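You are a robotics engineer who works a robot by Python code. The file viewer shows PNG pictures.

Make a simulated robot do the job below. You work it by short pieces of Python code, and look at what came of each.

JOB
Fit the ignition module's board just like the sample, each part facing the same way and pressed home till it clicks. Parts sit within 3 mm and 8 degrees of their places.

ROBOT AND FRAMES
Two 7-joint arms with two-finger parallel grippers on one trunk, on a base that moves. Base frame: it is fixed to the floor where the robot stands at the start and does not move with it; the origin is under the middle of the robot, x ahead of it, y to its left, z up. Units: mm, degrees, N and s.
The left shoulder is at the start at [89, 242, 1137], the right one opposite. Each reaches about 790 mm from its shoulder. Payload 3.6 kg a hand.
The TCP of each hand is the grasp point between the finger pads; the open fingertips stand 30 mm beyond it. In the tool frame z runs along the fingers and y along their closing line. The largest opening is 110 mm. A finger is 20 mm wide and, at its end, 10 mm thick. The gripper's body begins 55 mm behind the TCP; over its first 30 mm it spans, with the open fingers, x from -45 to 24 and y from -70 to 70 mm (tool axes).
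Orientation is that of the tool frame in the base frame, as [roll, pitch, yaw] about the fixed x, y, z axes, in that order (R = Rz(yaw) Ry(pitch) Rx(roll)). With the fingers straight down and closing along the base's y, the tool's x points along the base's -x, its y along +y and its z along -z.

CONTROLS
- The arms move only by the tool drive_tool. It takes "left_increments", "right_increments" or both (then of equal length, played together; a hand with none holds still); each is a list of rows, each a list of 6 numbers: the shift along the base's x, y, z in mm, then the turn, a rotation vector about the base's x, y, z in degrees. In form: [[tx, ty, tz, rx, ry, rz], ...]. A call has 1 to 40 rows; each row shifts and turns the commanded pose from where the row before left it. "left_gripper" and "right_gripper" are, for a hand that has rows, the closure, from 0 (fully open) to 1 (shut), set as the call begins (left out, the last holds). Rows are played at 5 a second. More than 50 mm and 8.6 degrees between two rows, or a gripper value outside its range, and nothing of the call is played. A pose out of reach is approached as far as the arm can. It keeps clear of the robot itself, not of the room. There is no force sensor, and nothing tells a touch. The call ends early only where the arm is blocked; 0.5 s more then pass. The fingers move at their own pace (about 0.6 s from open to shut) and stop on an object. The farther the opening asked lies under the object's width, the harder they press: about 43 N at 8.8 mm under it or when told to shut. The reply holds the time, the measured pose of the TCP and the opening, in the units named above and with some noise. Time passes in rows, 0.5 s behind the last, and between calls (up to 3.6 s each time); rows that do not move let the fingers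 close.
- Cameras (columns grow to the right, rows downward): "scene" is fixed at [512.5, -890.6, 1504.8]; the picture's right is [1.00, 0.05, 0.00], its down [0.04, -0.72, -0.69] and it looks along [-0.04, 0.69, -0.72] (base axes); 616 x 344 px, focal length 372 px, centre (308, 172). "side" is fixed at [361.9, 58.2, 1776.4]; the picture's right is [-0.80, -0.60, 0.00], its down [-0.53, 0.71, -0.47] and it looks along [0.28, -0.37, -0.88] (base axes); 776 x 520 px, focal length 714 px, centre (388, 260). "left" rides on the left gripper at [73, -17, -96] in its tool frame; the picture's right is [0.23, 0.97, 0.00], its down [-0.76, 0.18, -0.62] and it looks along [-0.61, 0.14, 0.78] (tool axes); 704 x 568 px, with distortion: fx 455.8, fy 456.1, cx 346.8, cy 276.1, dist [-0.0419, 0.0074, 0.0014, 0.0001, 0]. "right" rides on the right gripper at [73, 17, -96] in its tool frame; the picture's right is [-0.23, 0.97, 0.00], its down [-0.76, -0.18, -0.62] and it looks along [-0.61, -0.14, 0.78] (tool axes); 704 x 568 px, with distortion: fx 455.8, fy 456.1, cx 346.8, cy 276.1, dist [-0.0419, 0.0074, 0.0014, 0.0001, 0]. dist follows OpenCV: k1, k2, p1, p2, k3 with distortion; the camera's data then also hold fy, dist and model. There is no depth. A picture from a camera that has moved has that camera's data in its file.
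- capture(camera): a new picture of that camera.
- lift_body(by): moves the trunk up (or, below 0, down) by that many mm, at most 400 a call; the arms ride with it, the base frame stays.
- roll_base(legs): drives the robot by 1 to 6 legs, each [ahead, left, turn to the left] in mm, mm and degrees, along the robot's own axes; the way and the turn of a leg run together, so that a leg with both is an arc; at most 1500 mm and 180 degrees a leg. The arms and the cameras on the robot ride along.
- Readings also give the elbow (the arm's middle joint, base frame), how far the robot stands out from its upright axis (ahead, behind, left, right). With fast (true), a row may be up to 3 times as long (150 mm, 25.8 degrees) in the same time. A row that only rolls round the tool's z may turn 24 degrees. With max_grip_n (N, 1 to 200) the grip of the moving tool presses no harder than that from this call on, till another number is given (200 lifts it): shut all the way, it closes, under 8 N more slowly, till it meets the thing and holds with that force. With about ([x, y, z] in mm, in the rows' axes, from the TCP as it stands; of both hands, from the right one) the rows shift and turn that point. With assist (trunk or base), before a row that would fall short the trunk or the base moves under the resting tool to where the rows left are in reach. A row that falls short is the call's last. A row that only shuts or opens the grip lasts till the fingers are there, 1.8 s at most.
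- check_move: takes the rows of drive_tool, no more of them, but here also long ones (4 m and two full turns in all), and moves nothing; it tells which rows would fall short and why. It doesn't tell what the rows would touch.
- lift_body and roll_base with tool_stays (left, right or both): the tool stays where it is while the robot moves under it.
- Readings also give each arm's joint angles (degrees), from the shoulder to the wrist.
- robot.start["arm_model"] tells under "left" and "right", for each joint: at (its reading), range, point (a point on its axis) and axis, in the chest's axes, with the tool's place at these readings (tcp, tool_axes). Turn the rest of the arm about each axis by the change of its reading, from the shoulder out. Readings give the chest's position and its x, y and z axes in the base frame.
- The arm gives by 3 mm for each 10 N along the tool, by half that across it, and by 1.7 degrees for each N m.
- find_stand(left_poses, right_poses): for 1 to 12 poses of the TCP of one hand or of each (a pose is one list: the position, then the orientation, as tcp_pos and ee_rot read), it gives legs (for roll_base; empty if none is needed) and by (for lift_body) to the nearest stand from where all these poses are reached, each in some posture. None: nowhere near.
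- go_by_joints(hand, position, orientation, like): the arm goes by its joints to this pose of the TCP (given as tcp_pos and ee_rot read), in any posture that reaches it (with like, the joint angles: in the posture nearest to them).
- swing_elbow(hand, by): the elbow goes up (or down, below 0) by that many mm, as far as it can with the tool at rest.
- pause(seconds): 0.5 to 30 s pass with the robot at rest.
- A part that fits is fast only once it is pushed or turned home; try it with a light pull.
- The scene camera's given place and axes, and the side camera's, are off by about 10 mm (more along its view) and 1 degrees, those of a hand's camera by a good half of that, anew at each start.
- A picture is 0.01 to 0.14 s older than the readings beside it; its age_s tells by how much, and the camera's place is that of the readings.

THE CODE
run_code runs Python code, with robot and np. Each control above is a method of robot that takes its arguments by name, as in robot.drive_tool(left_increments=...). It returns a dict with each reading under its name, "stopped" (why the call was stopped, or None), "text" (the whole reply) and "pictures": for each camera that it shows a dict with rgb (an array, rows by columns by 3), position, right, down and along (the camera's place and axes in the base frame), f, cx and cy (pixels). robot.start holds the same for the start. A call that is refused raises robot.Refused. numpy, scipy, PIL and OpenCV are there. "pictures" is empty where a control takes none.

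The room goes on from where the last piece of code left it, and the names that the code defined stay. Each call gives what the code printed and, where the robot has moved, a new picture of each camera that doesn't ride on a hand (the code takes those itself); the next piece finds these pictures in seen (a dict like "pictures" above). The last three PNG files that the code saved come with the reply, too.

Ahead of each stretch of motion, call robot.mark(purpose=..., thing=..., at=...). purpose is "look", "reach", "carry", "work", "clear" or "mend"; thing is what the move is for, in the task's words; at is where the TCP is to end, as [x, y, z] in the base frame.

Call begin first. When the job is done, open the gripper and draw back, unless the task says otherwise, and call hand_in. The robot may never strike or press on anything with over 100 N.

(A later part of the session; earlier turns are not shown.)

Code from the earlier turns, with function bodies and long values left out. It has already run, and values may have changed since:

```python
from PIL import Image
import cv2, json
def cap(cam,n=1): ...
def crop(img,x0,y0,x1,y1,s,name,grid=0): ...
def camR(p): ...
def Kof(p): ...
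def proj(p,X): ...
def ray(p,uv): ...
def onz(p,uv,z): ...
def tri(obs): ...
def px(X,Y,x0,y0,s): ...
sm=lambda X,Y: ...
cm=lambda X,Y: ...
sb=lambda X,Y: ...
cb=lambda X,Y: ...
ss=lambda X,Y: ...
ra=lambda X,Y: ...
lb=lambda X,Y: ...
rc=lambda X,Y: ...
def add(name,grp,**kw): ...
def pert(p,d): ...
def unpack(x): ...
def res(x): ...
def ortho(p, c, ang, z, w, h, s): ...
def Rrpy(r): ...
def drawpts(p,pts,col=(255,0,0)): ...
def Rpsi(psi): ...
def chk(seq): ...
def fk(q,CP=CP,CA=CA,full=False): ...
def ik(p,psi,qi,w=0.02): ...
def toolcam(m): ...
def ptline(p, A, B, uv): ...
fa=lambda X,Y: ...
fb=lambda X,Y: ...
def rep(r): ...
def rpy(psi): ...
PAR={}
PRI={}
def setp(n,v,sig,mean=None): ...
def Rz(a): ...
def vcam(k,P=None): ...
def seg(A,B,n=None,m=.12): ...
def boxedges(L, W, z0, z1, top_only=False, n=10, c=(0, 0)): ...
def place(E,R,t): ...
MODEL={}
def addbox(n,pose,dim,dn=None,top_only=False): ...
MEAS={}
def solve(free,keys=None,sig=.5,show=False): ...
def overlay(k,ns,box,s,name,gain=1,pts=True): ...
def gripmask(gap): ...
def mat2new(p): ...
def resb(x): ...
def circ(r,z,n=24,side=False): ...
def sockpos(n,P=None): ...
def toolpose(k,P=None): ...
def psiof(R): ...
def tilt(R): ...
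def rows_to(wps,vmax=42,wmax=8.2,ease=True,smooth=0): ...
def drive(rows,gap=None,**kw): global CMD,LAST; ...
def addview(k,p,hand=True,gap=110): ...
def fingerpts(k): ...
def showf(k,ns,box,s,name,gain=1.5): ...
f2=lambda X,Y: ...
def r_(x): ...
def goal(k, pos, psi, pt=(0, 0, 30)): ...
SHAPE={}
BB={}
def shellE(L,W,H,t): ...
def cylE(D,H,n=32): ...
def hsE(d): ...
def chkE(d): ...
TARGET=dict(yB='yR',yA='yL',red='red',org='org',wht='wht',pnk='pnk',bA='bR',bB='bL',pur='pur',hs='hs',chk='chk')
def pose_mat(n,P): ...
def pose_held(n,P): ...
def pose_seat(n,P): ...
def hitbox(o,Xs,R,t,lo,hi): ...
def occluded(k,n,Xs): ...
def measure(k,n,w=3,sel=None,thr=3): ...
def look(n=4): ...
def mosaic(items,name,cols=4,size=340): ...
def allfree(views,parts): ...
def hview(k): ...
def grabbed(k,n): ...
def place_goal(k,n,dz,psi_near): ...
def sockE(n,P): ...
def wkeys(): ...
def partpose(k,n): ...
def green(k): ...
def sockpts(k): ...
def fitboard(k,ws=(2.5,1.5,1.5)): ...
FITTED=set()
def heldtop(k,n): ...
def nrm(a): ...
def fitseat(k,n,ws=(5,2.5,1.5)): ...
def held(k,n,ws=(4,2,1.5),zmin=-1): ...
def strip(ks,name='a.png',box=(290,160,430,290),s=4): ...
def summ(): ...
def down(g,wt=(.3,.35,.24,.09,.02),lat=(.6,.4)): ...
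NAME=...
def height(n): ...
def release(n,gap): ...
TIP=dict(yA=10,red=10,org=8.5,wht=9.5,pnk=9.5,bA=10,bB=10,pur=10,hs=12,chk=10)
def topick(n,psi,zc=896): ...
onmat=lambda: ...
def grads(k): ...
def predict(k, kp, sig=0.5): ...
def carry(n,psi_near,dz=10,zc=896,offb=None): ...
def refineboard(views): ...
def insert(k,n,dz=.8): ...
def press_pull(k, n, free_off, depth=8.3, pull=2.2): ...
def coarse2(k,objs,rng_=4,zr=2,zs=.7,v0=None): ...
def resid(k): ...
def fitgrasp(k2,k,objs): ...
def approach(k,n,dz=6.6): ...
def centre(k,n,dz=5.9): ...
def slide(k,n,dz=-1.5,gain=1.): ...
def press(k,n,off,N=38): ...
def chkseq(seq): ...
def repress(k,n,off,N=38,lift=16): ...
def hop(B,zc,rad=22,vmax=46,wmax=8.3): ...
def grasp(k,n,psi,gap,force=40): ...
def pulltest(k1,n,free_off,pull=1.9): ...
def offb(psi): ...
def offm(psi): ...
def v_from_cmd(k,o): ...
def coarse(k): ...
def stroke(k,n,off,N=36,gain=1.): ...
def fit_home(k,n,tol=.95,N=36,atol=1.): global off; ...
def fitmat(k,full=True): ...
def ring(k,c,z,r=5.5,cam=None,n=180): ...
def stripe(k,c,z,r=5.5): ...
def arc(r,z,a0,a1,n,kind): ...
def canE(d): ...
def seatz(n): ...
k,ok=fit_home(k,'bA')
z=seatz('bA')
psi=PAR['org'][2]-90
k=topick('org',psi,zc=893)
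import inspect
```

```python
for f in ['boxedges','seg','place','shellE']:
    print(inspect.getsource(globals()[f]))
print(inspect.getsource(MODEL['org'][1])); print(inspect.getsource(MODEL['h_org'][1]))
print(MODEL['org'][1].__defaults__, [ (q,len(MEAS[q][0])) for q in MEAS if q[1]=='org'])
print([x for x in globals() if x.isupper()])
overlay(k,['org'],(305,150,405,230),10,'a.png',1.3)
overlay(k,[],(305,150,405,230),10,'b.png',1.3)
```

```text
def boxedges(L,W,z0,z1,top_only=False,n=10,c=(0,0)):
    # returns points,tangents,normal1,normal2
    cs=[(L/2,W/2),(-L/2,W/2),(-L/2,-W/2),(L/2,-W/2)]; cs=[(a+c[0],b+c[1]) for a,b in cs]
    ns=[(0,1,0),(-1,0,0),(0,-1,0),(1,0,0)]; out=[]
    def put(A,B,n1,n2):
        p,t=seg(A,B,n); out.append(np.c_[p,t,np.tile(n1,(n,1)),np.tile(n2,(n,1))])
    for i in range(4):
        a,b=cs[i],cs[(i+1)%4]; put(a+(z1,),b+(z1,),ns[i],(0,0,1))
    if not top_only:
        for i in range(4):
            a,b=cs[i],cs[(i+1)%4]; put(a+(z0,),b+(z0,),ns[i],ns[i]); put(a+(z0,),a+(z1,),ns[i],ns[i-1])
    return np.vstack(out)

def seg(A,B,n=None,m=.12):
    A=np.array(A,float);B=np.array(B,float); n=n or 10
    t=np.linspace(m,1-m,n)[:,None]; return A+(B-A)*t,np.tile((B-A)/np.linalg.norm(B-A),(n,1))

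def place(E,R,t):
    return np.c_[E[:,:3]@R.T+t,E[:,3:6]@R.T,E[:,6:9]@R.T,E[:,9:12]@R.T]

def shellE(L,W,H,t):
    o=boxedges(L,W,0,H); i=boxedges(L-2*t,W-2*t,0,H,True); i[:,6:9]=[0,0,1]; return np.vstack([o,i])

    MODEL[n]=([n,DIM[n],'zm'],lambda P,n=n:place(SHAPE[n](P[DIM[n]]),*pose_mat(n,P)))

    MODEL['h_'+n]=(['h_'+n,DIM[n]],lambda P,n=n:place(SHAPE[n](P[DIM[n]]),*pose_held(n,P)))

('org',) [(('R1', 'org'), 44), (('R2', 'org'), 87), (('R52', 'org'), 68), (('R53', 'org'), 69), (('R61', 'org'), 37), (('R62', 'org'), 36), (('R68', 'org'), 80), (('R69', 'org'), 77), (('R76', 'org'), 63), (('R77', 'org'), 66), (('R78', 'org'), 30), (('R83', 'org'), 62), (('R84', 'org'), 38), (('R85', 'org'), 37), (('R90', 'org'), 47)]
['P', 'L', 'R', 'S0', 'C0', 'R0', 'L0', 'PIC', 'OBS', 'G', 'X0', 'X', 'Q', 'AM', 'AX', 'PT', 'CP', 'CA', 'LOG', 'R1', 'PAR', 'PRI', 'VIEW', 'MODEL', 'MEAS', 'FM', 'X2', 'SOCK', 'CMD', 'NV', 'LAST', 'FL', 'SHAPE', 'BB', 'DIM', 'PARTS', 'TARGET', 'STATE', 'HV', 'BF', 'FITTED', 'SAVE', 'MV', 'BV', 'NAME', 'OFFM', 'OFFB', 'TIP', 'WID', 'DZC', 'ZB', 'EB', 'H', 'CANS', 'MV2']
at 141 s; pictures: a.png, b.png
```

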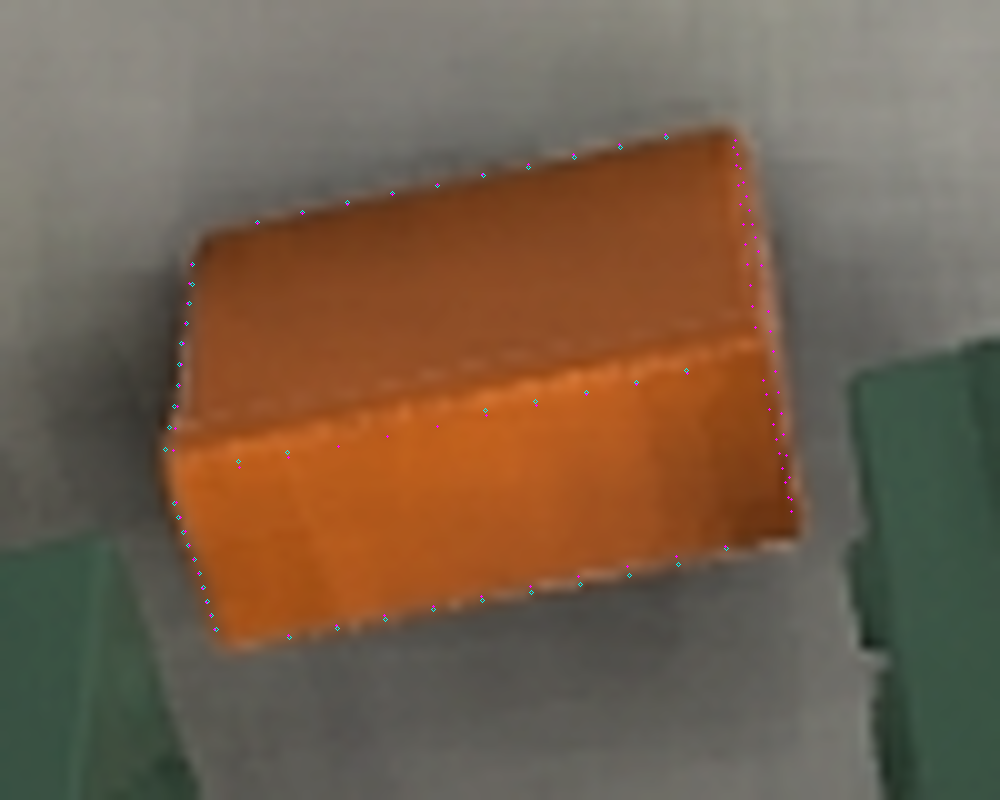

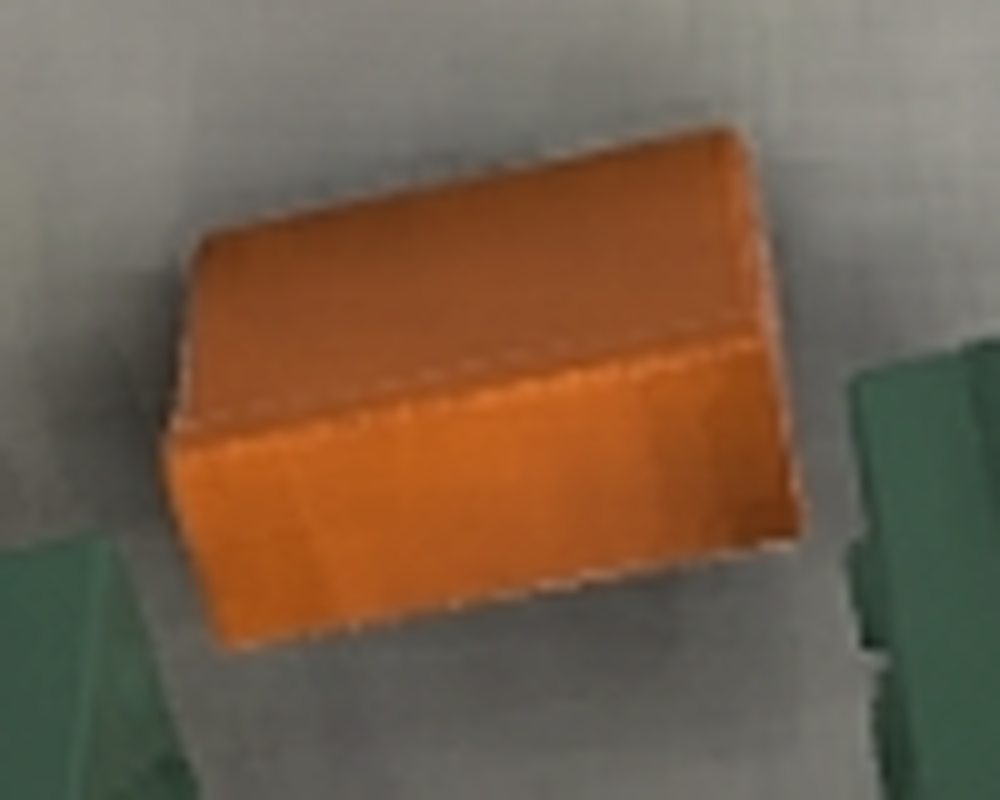

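```python
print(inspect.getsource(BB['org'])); print(PRI['d_org'],PRI['org'])
def orgE(d):
    L,W,H,Lc,Wc=d
    b=boxedges(L,W,0,H-2.5)[40:]; c=boxedges(Lc,Wc,0,H,True)
    return np.vstack([c,b])
old_org=(SHAPE['org'],PAR['d_org'].copy(),PRI['d_org'],PAR['org'].copy())
SHAPE['org']=orgE; BB['org']=lambda d:np.array([d[0],d[1],d[2]])
setp('d_org',[18.8,6,17,18.8,7],[1,1,1,1,1])
if 'measure0' not in globals(): measure0=measure
def measure(k,n,w=3,sel=None,thr=3):
    if n.endswith('org') and not n.startswith('s') and n in('org','h_org','b_org'):
        c=vcam(k); E=MODEL[n][1](PAR); to=c['position']-E[:,:3]
        f1=(E[:,6:9]*to).sum(1); f2=(E[:,9:12]*to).sum(1); same=np.abs(E[:,6:9]-E[:,9:12]).sum(1)<1e-6
        s=same|(np.minimum(f1,f2)<=0); sel=s if sel is None else sel&s
    return measure0(k,n,w,sel,thr)
vs=[q[0] for q in MEAS if q[1]=='org']
for w in(2.5,2,1.5):
    for v in vs: measure(v,'org',w)
    solve(['org','d_org'],keys=[(v,'org') for v in vs],sig=.4,show=True)
ims=[]
for v in vs[1:]:
    u=proj(vcam(v),np.array([np.r_[PAR['org'][:2],PAR['zm']+8]]))[0]
    im=overlay(v,['org'],(u[0]-45,u[1]-40,u[0]+45,u[1]+40),4,None,1.3); pad=np.zeros((320,360,3),np.uint8); pad[:im.shape[0],:im.shape[1]]=im[:320,:360]; ims.append(pad)
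while len(ims)%4: ims.append(np.zeros((320,360,3),np.uint8))
Image.fromarray(np.vstack([np.hstack(ims[i:i+4]) for i in range(0,len(ims),4)])).save('a.png')
overlay(k,['org'],(305,150,405,230),10,'b.png',1.3); print([x for x in MODEL if 'org' in x])
```

```text
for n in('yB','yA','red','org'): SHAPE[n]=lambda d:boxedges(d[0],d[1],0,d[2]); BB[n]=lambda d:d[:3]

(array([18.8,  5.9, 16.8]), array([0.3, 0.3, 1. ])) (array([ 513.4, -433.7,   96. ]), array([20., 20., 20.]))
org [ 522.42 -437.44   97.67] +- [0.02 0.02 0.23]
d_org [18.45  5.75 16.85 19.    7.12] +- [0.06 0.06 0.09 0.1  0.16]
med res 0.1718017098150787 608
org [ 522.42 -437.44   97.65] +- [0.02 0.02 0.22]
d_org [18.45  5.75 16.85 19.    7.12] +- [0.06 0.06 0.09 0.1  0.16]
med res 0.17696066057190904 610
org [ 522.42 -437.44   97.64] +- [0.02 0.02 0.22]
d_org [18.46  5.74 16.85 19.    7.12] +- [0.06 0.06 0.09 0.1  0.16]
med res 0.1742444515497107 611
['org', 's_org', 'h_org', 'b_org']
at 141 s; pictures: a.png, b.png
```

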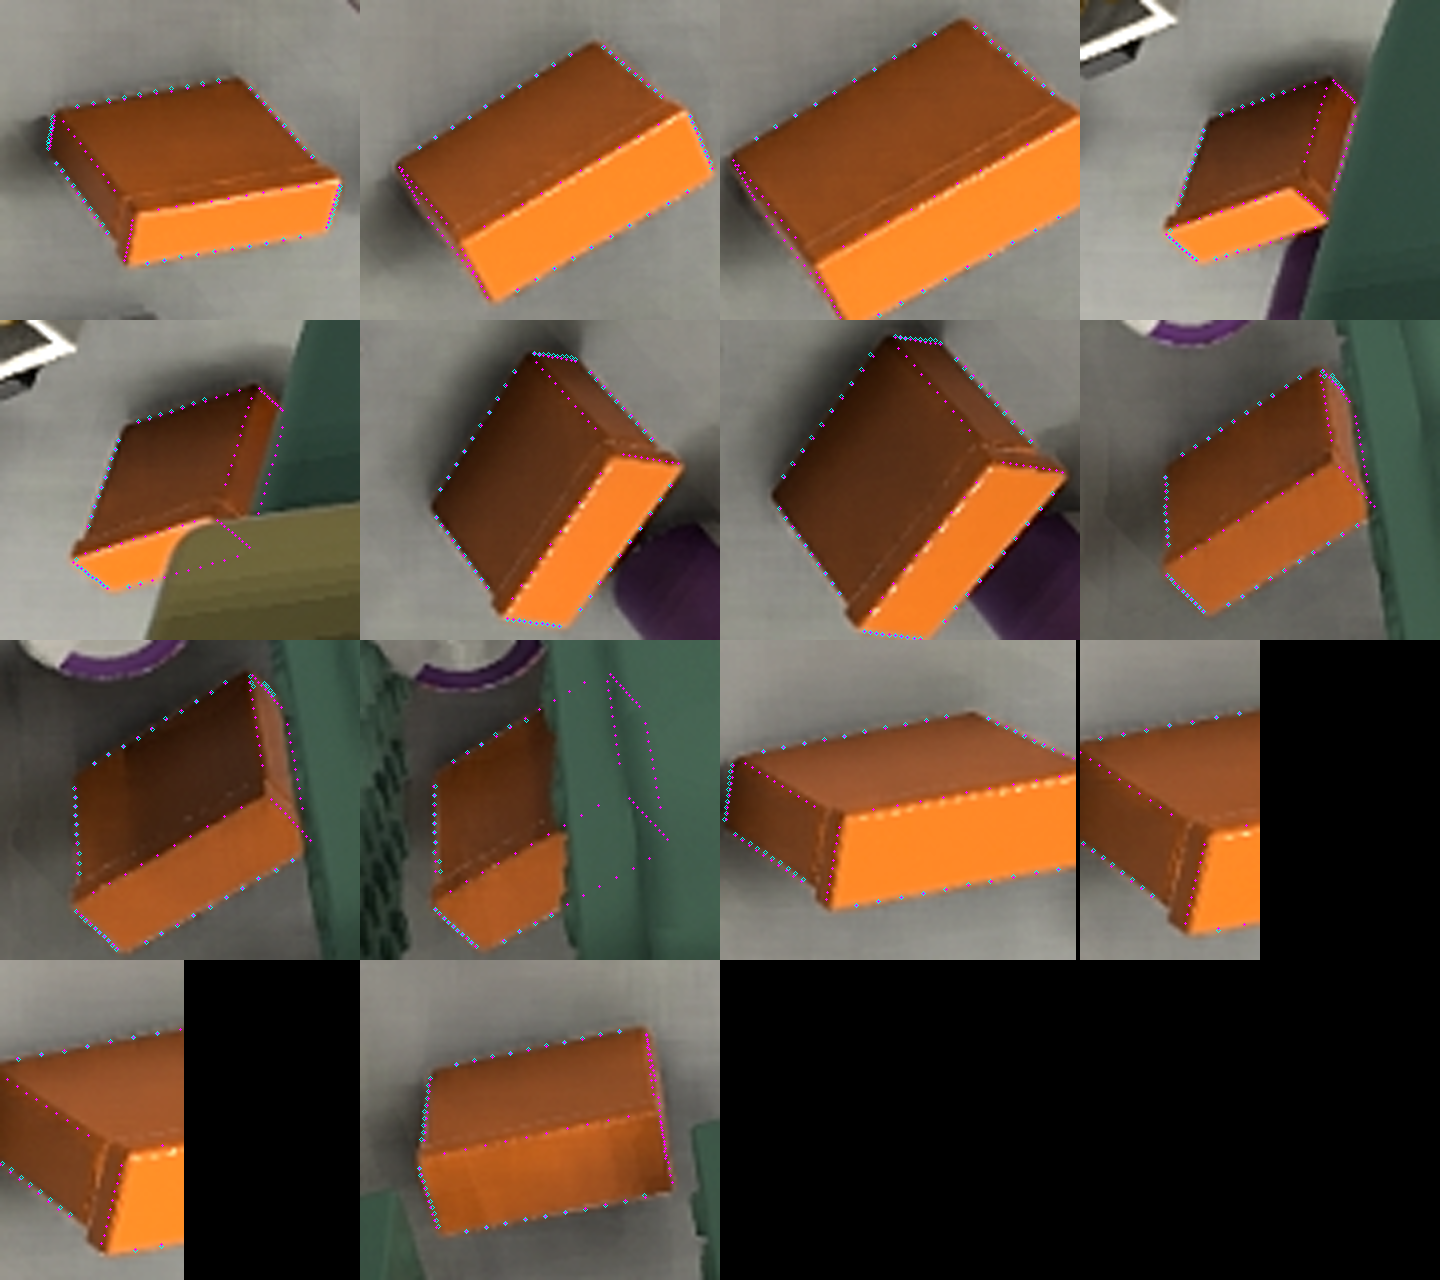

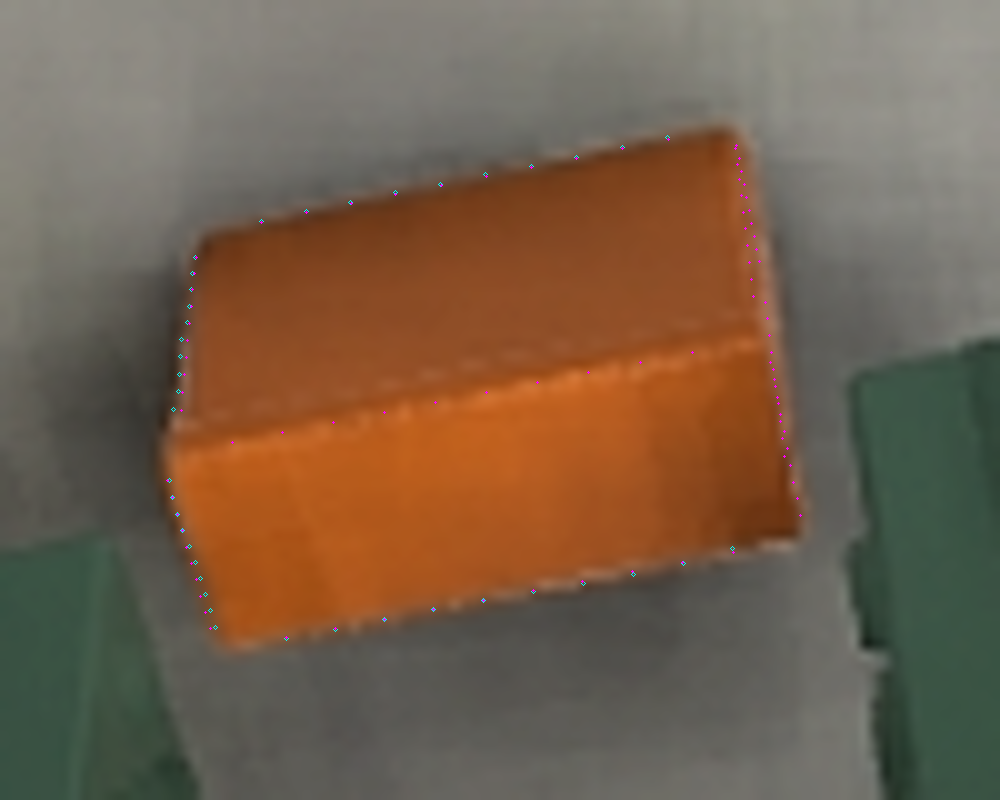

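```python
TIP['org']=9.2; n='org'
robot.mark(purpose='reach',thing=NAME[n],at=[float(PAR[n][0]),float(PAR[n][1]),float(PAR['zm'][0]+TIP[n]+30)])
k=grasp(k,n,PAR[n][2]-90,29)
```

```text
step [ -1.44  -1.8  -19.63  -0.66]
t 142.7 cmd [ 520.59 -435.5   841.46    7.83] tcp [520.7, -437.2, 841.6] rot [-179.9, -0.3, -172.0] gap 28.6 stopped None
R91 tool [ 521.54 -439.38  842.98] 7.84 tilt [-0.36  0.04]
R91 height [39.66] tool-cmd [ 0.82 -2.42  0.59] {'mat': (40, 0.1), 'org': (40, 0.23), 'wht': (102, 0.27), 'bB': (36, 0.19)}
part in hand before closing [  1.06   0.54 -39.66]
t 143.7 cmd [ 520.49 -434.77  841.46    7.83] tcp [520.1, -435.2, 842.8] rot [-179.9, -0.3, -172.0] gap 17.9 stopped None
R92 tool [ 521.63 -437.19  844.02] 7.83 tilt [-0.24 -0.08]
height change 0.375406296600886 {'mat': (48, 0.08), 'wht': (75, 0.2), 'bB': (56, 0.13)}
expected [  1.1   -0.22 -39.74   0.     0.    89.8 ]
held org [  1.52  -0.29 -39.73   0.14   0.15  90.27]
at 144 s; pictures: scene, side, b.png, a.png
```

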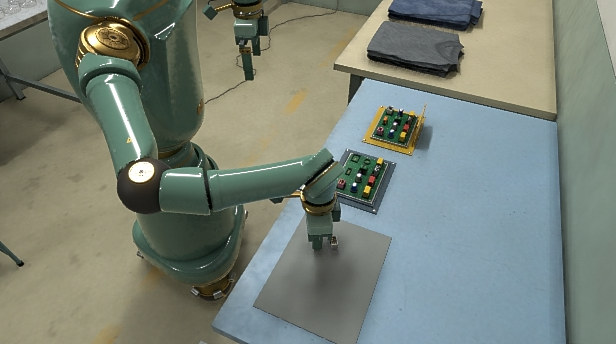

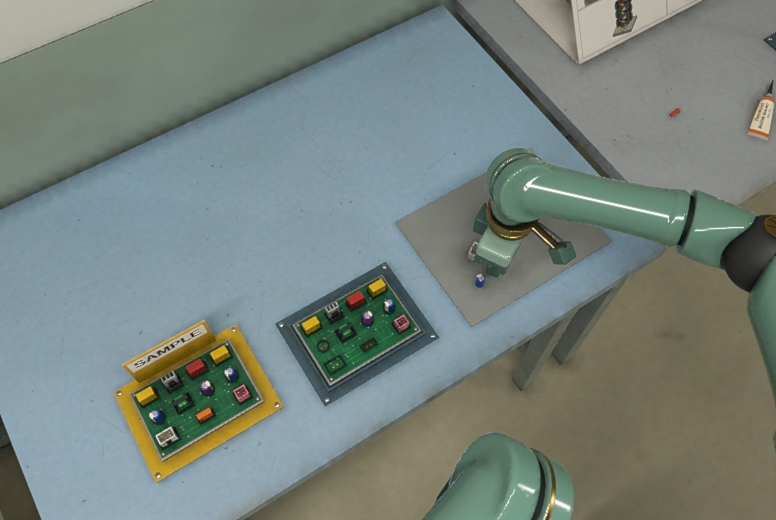

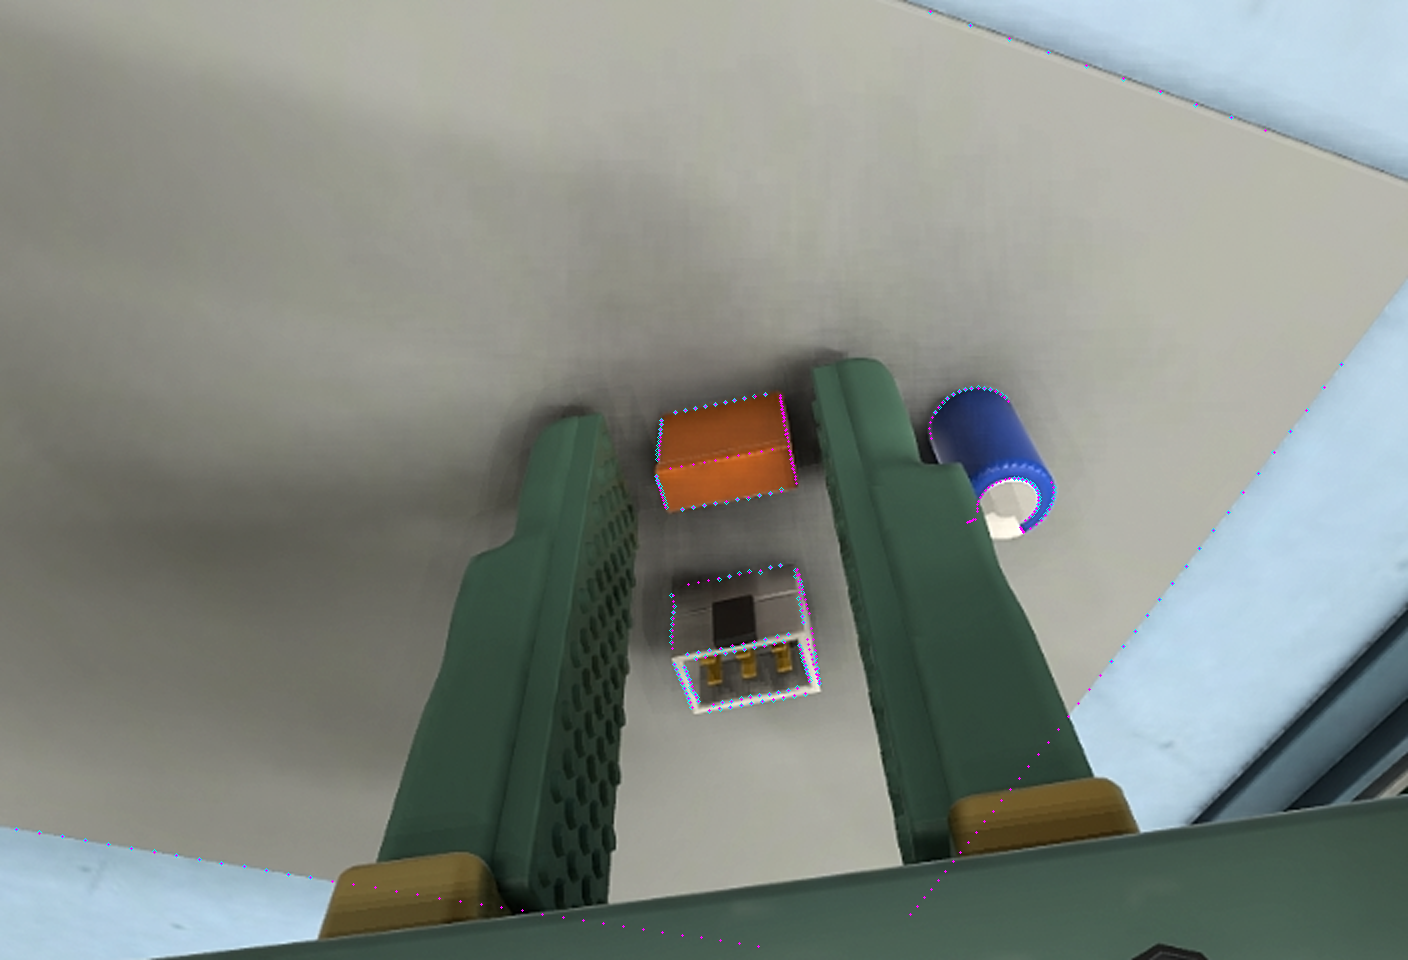

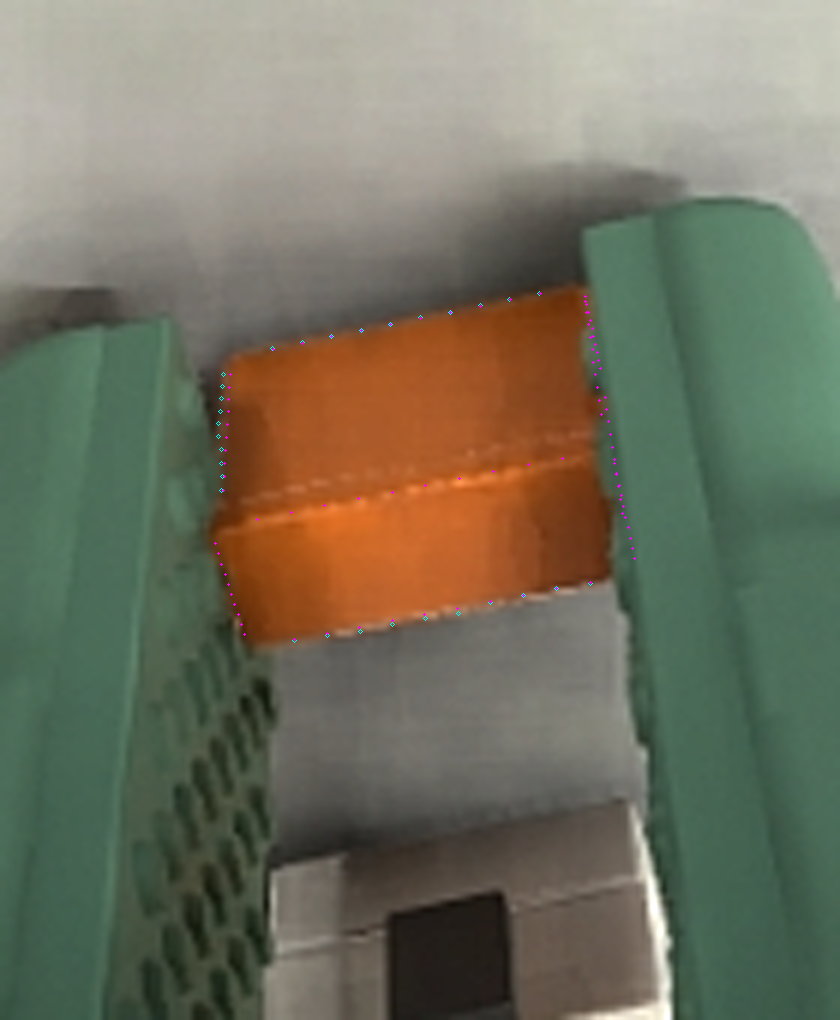

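```python
k=carry('org',-21,dz=8.5,zc=897,offb=np.array([1.1,-2.3,1.5,0])); print(resid(k))
```

```text
14 every row is in reach
t 146.8 cmd [ 595.17 -214.53  860.63  -21.24] tcp [597.3, -214.4, 861.1] rot [179.8, 0.0, 158.9] gap 17.9 stopped None
R93 tool [ 596.94 -217.66  861.83] -21.14 tilt [ 0.   -0.05]
R93 score 0.17 n 276 med 0.26 v [ 0.79 -0.68 -1.65  0.09 -0.    0.01] tool-cmd [ 0.79 -1.53  1.96] 0.08 tilt [0.05 0.03]
held org [  1.56  -0.32 -39.72   0.15   0.38  89.82]
part in socket frame [0.62 0.55 8.96] angles [ 0.43 -0.19 -0.37]
{'s_yL': (19, 0.41), 's_red': (8, 0.28), 's_bL': (44, 0.3), 's_pur': (4, 0.18), 's_bR': (5, 0.17), 's_wht': (64, 0.17), 's_org': (18, 0.1), 's_pnk': (18, 0.11), 'b_yA': (38, 0.31), 'b_red': (22, 1.28), 'b_bA': (31, 0.27), 'b_pur': (5, 0.23)}
at 147 s; pictures: scene, side, a.png, b.png
```

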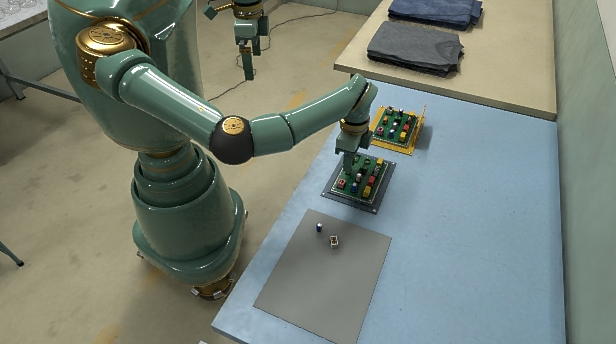

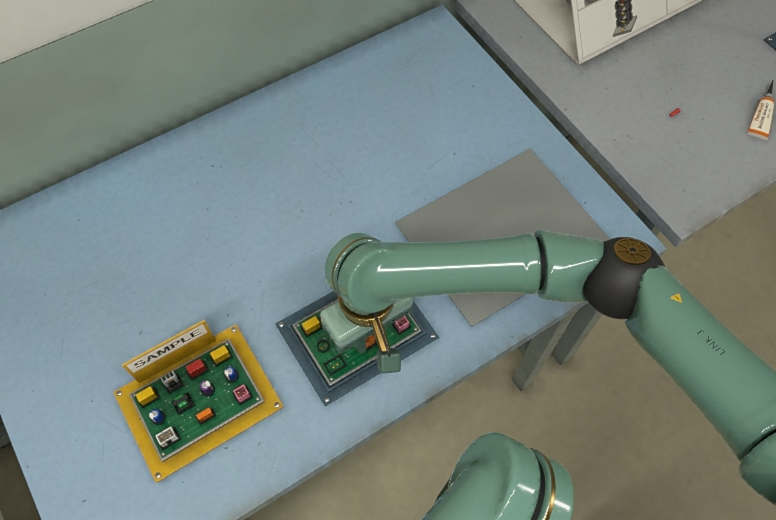

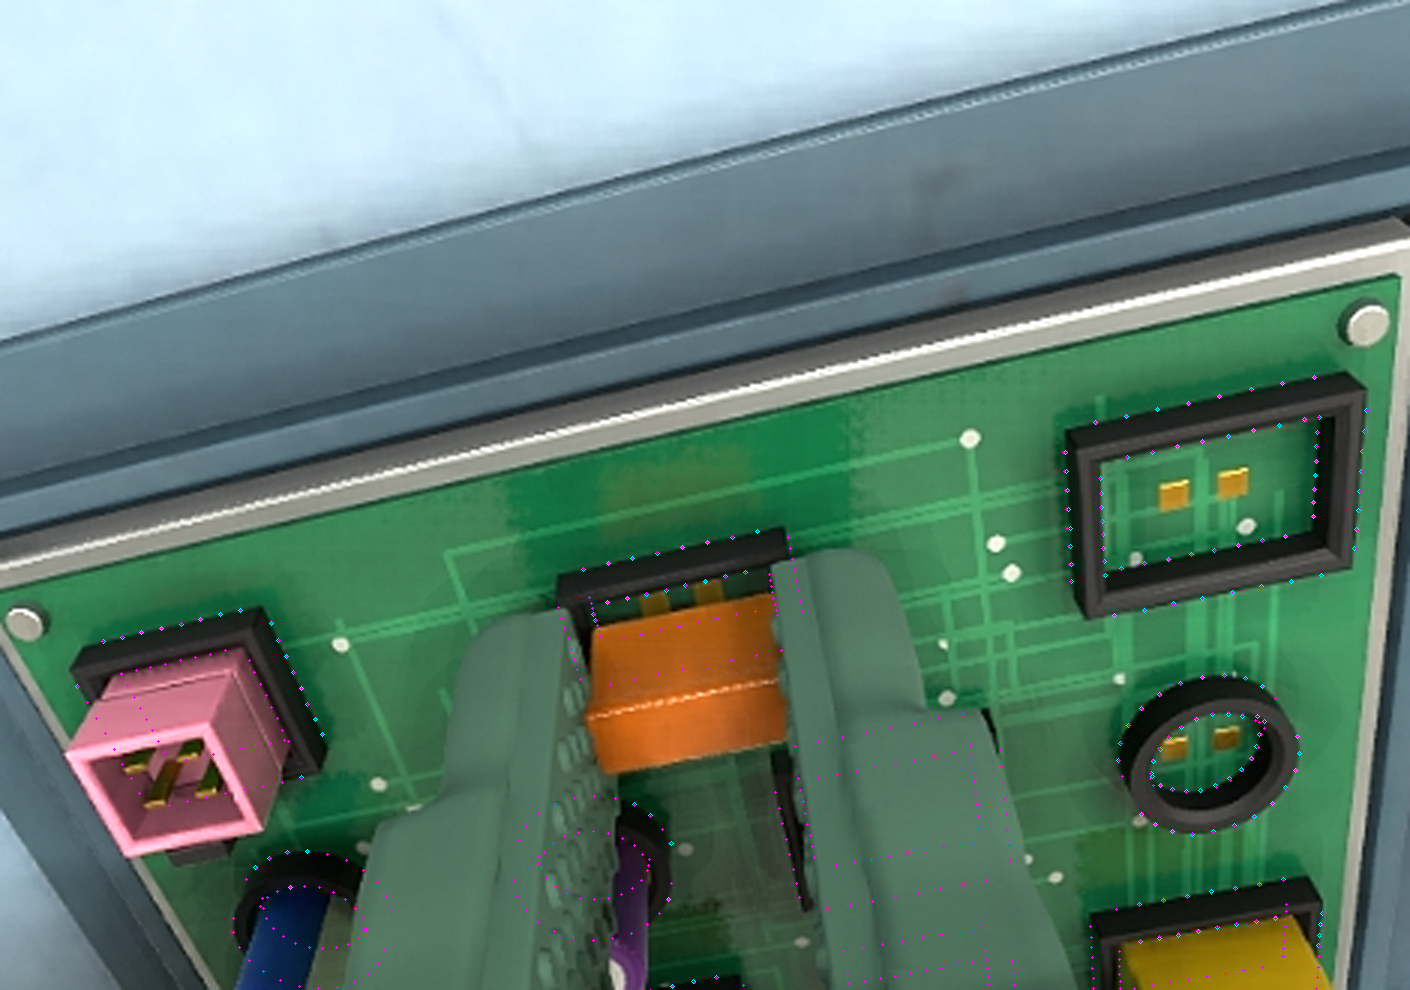

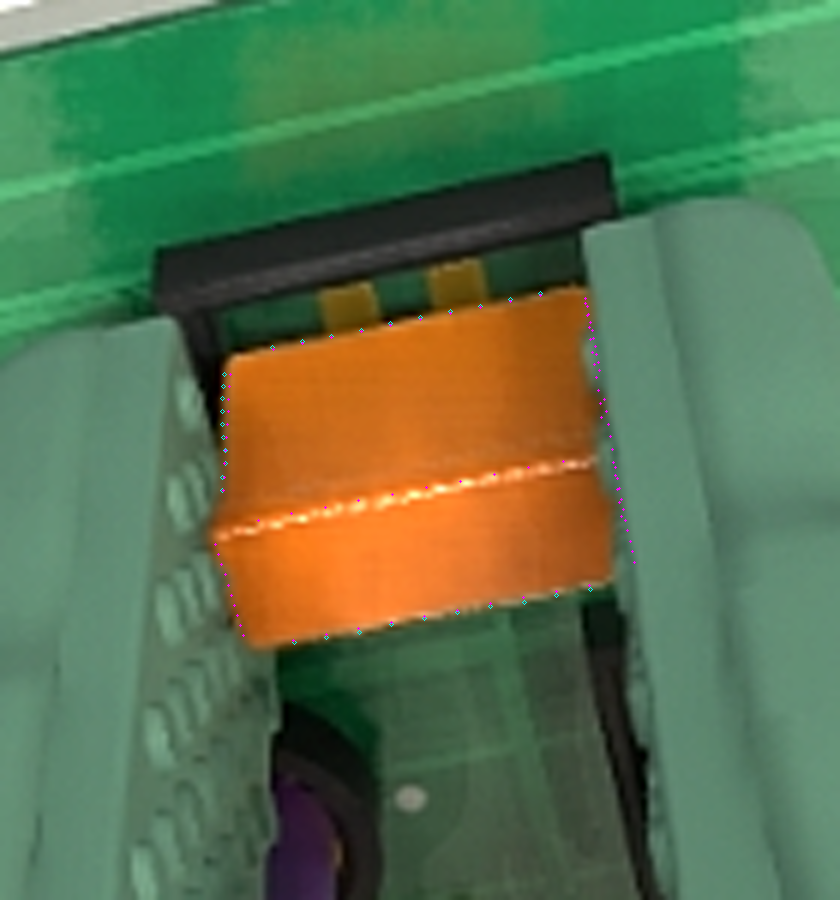

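```python
EB=(0,0); ZB=.1
k,ok=fit_home(k,'org'); print(ok)
```

```text
part in socket frame [0.62 0.55 8.96] angles [ 0.43 -0.19 -0.37]
part in socket frame [0.62 0.55 8.96] angles [ 0.43 -0.19 -0.37]
t 148.5 cmd [ 595.46 -215.31  840.96  -20.94] tcp [596.5, -216.5, 850.9] rot [179.6, 0.3, 159.0] gap 17.9 stopped None
R94 tool [ 595.9  -218.95  851.34] -21.1 tilt [ 0.1  -0.49]
R94 score 0.17 n 270 med 0.3 v [ 2.09  0.71 -1.38  0.09 -0.12  0.04] tool-cmd [ 1.1  -1.88 11.8 ] -0.26 tilt [ 0.09 -0.38]
part in socket frame [-0.1  -0.66 -0.85] angles [ 0.06 -0.37 -0.42]
part in socket frame [-0.1  -0.66 -0.85] angles [ 0.06 -0.37 -0.42]
t 150.0 cmd [ 595.46 -215.31  852.8   -20.94] tcp [597.5, -216.2, 852.2] rot [179.7, -0.2, 158.8] gap 17.9 stopped None
R95 tool [ 597.9  -218.58  853.31] -21.09 tilt [0.01 0.06]
R95 score 0.17 n 276 med 0.28 v [ 0.19 -2.44 -0.97 -0.33  0.09  0.19] tool-cmd [ 1.03 -1.85  0.19] -0.24 tilt [-0.02 -0.32]
part in socket frame [-0.18 -0.58 -0.62] angles [ 0.08 -0.24 -0.39]
rose 0.23 under 5.9 N
True
at 150 s; pictures: scene, side, a.png
```

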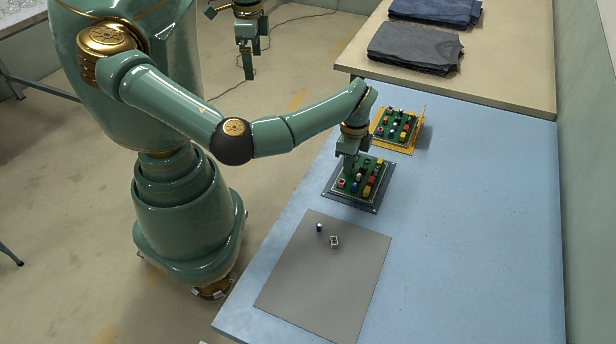

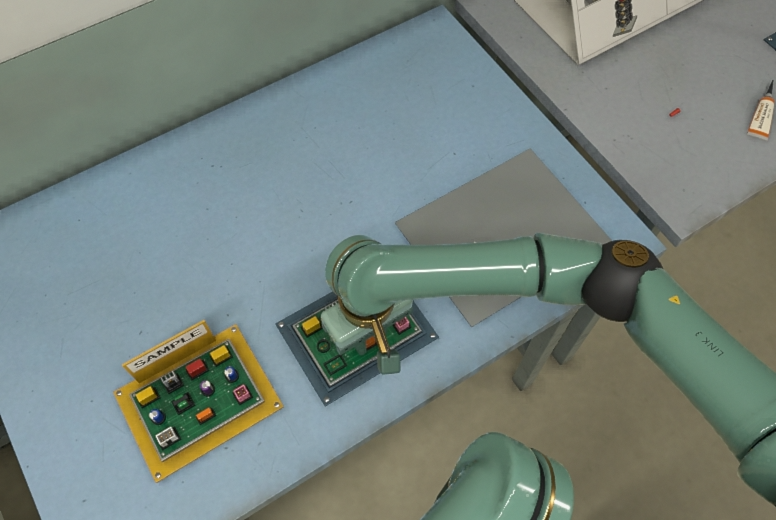

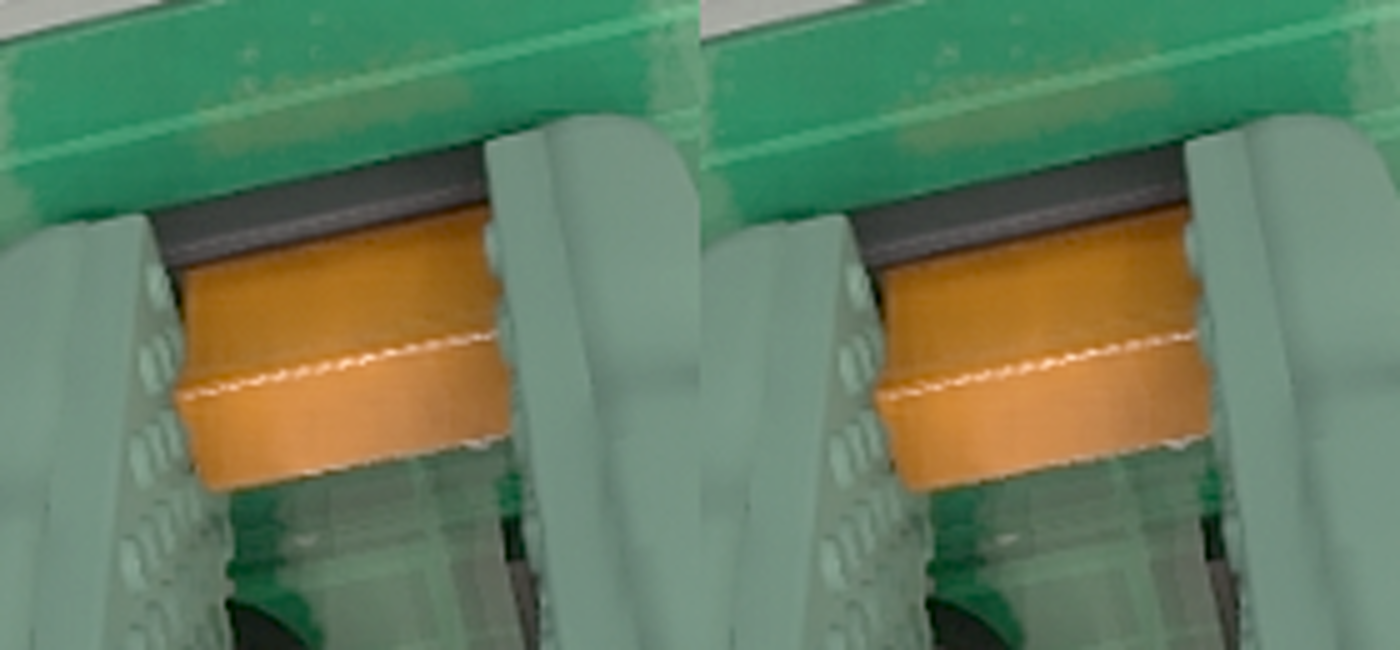

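```python
k=release('org',26); z=seatz('org'); overlay(k,['b_org','s_org'],(280,150,440,290),7,'a.png',1.5); print(resid(k))
```

```text
t 150.6 cmd [ 595.46 -215.31  852.8   -20.94] tcp [596.9, -216.0, 852.7] rot [179.7, -0.2, 158.8] gap 26.0 stopped None
R96 tool [ 596.84 -218.49  854.52] -21.07 tilt [0.06 0.1 ]
R96 score 0.17 n 274 med 0.24 v [ 1.12 -0.66 -0.91 -0.08 -0.15  0.09] tool-cmd [ 1.04 -1.97  2.13] -0.29 tilt [-0.04  0.08]
seat org [-0.07  0.02  0.47  0.03  0.09 -0.62]
  centred height org 0.5 yaw -0.7
{'s_yL': (13, 0.1), 's_red': (6, 0.81), 's_bL': (43, 0.29), 's_chk': (3, 0.04), 's_pur': (6, 0.13), 's_bR': (2, 0.06), 's_wht': (64, 0.16), 's_org': (23, 0.31), 's_pnk': (16, 0.23), 'b_yA': (28, 0.66), 'b_red': (31, 0.51), 'b_pur': (39, 0.17), 'b_org': (26, 0.08)}
at 151 s; pictures: scene, side, a.png
```

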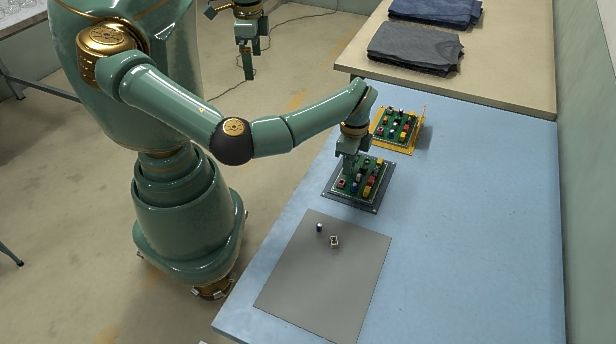

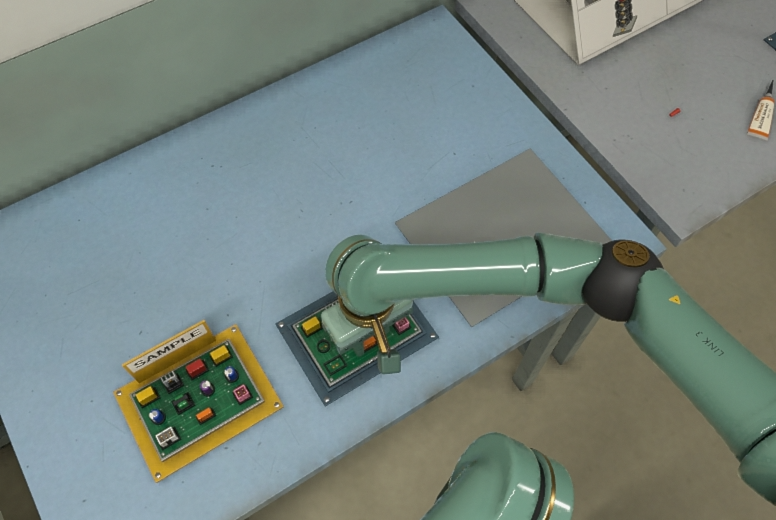

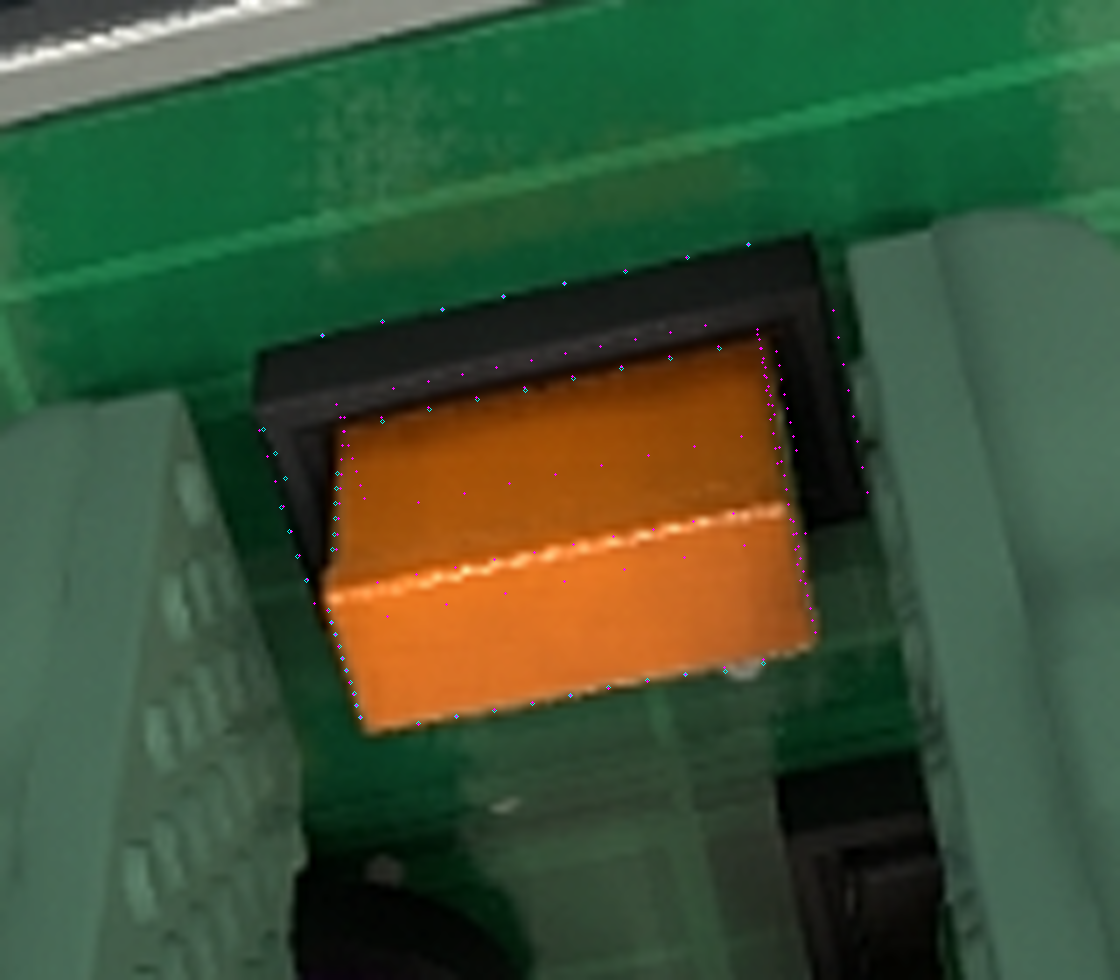

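```python
FITTED.add('org')
ims=[robot.capture(camera='side')['pictures']['side']['rgb'].astype(float) for i in range(8)]
A=np.mean(ims,0)
def up(a,box,s,g=1): 
    x0,y0,x1,y1=box; return cv2.resize(np.clip(a[y0:y1,x0:x1]*g,0,255).astype(np.uint8),None,fx=s,fy=s,interpolation=cv2.INTER_CUBIC)
Image.fromarray(up(A,(120,330,280,470),8)).save('a.png')
ims=[robot.capture(camera='scene')['pictures']['scene']['rgb'].astype(float) for i in range(8)]
B=np.mean(ims,0)
Image.fromarray(np.hstack([up(B,(360,95,430,160),12),up(B,(300,205,370,270),12)])).save('b.png')
```

```text
at 151 s; pictures: a.png, b.png
```

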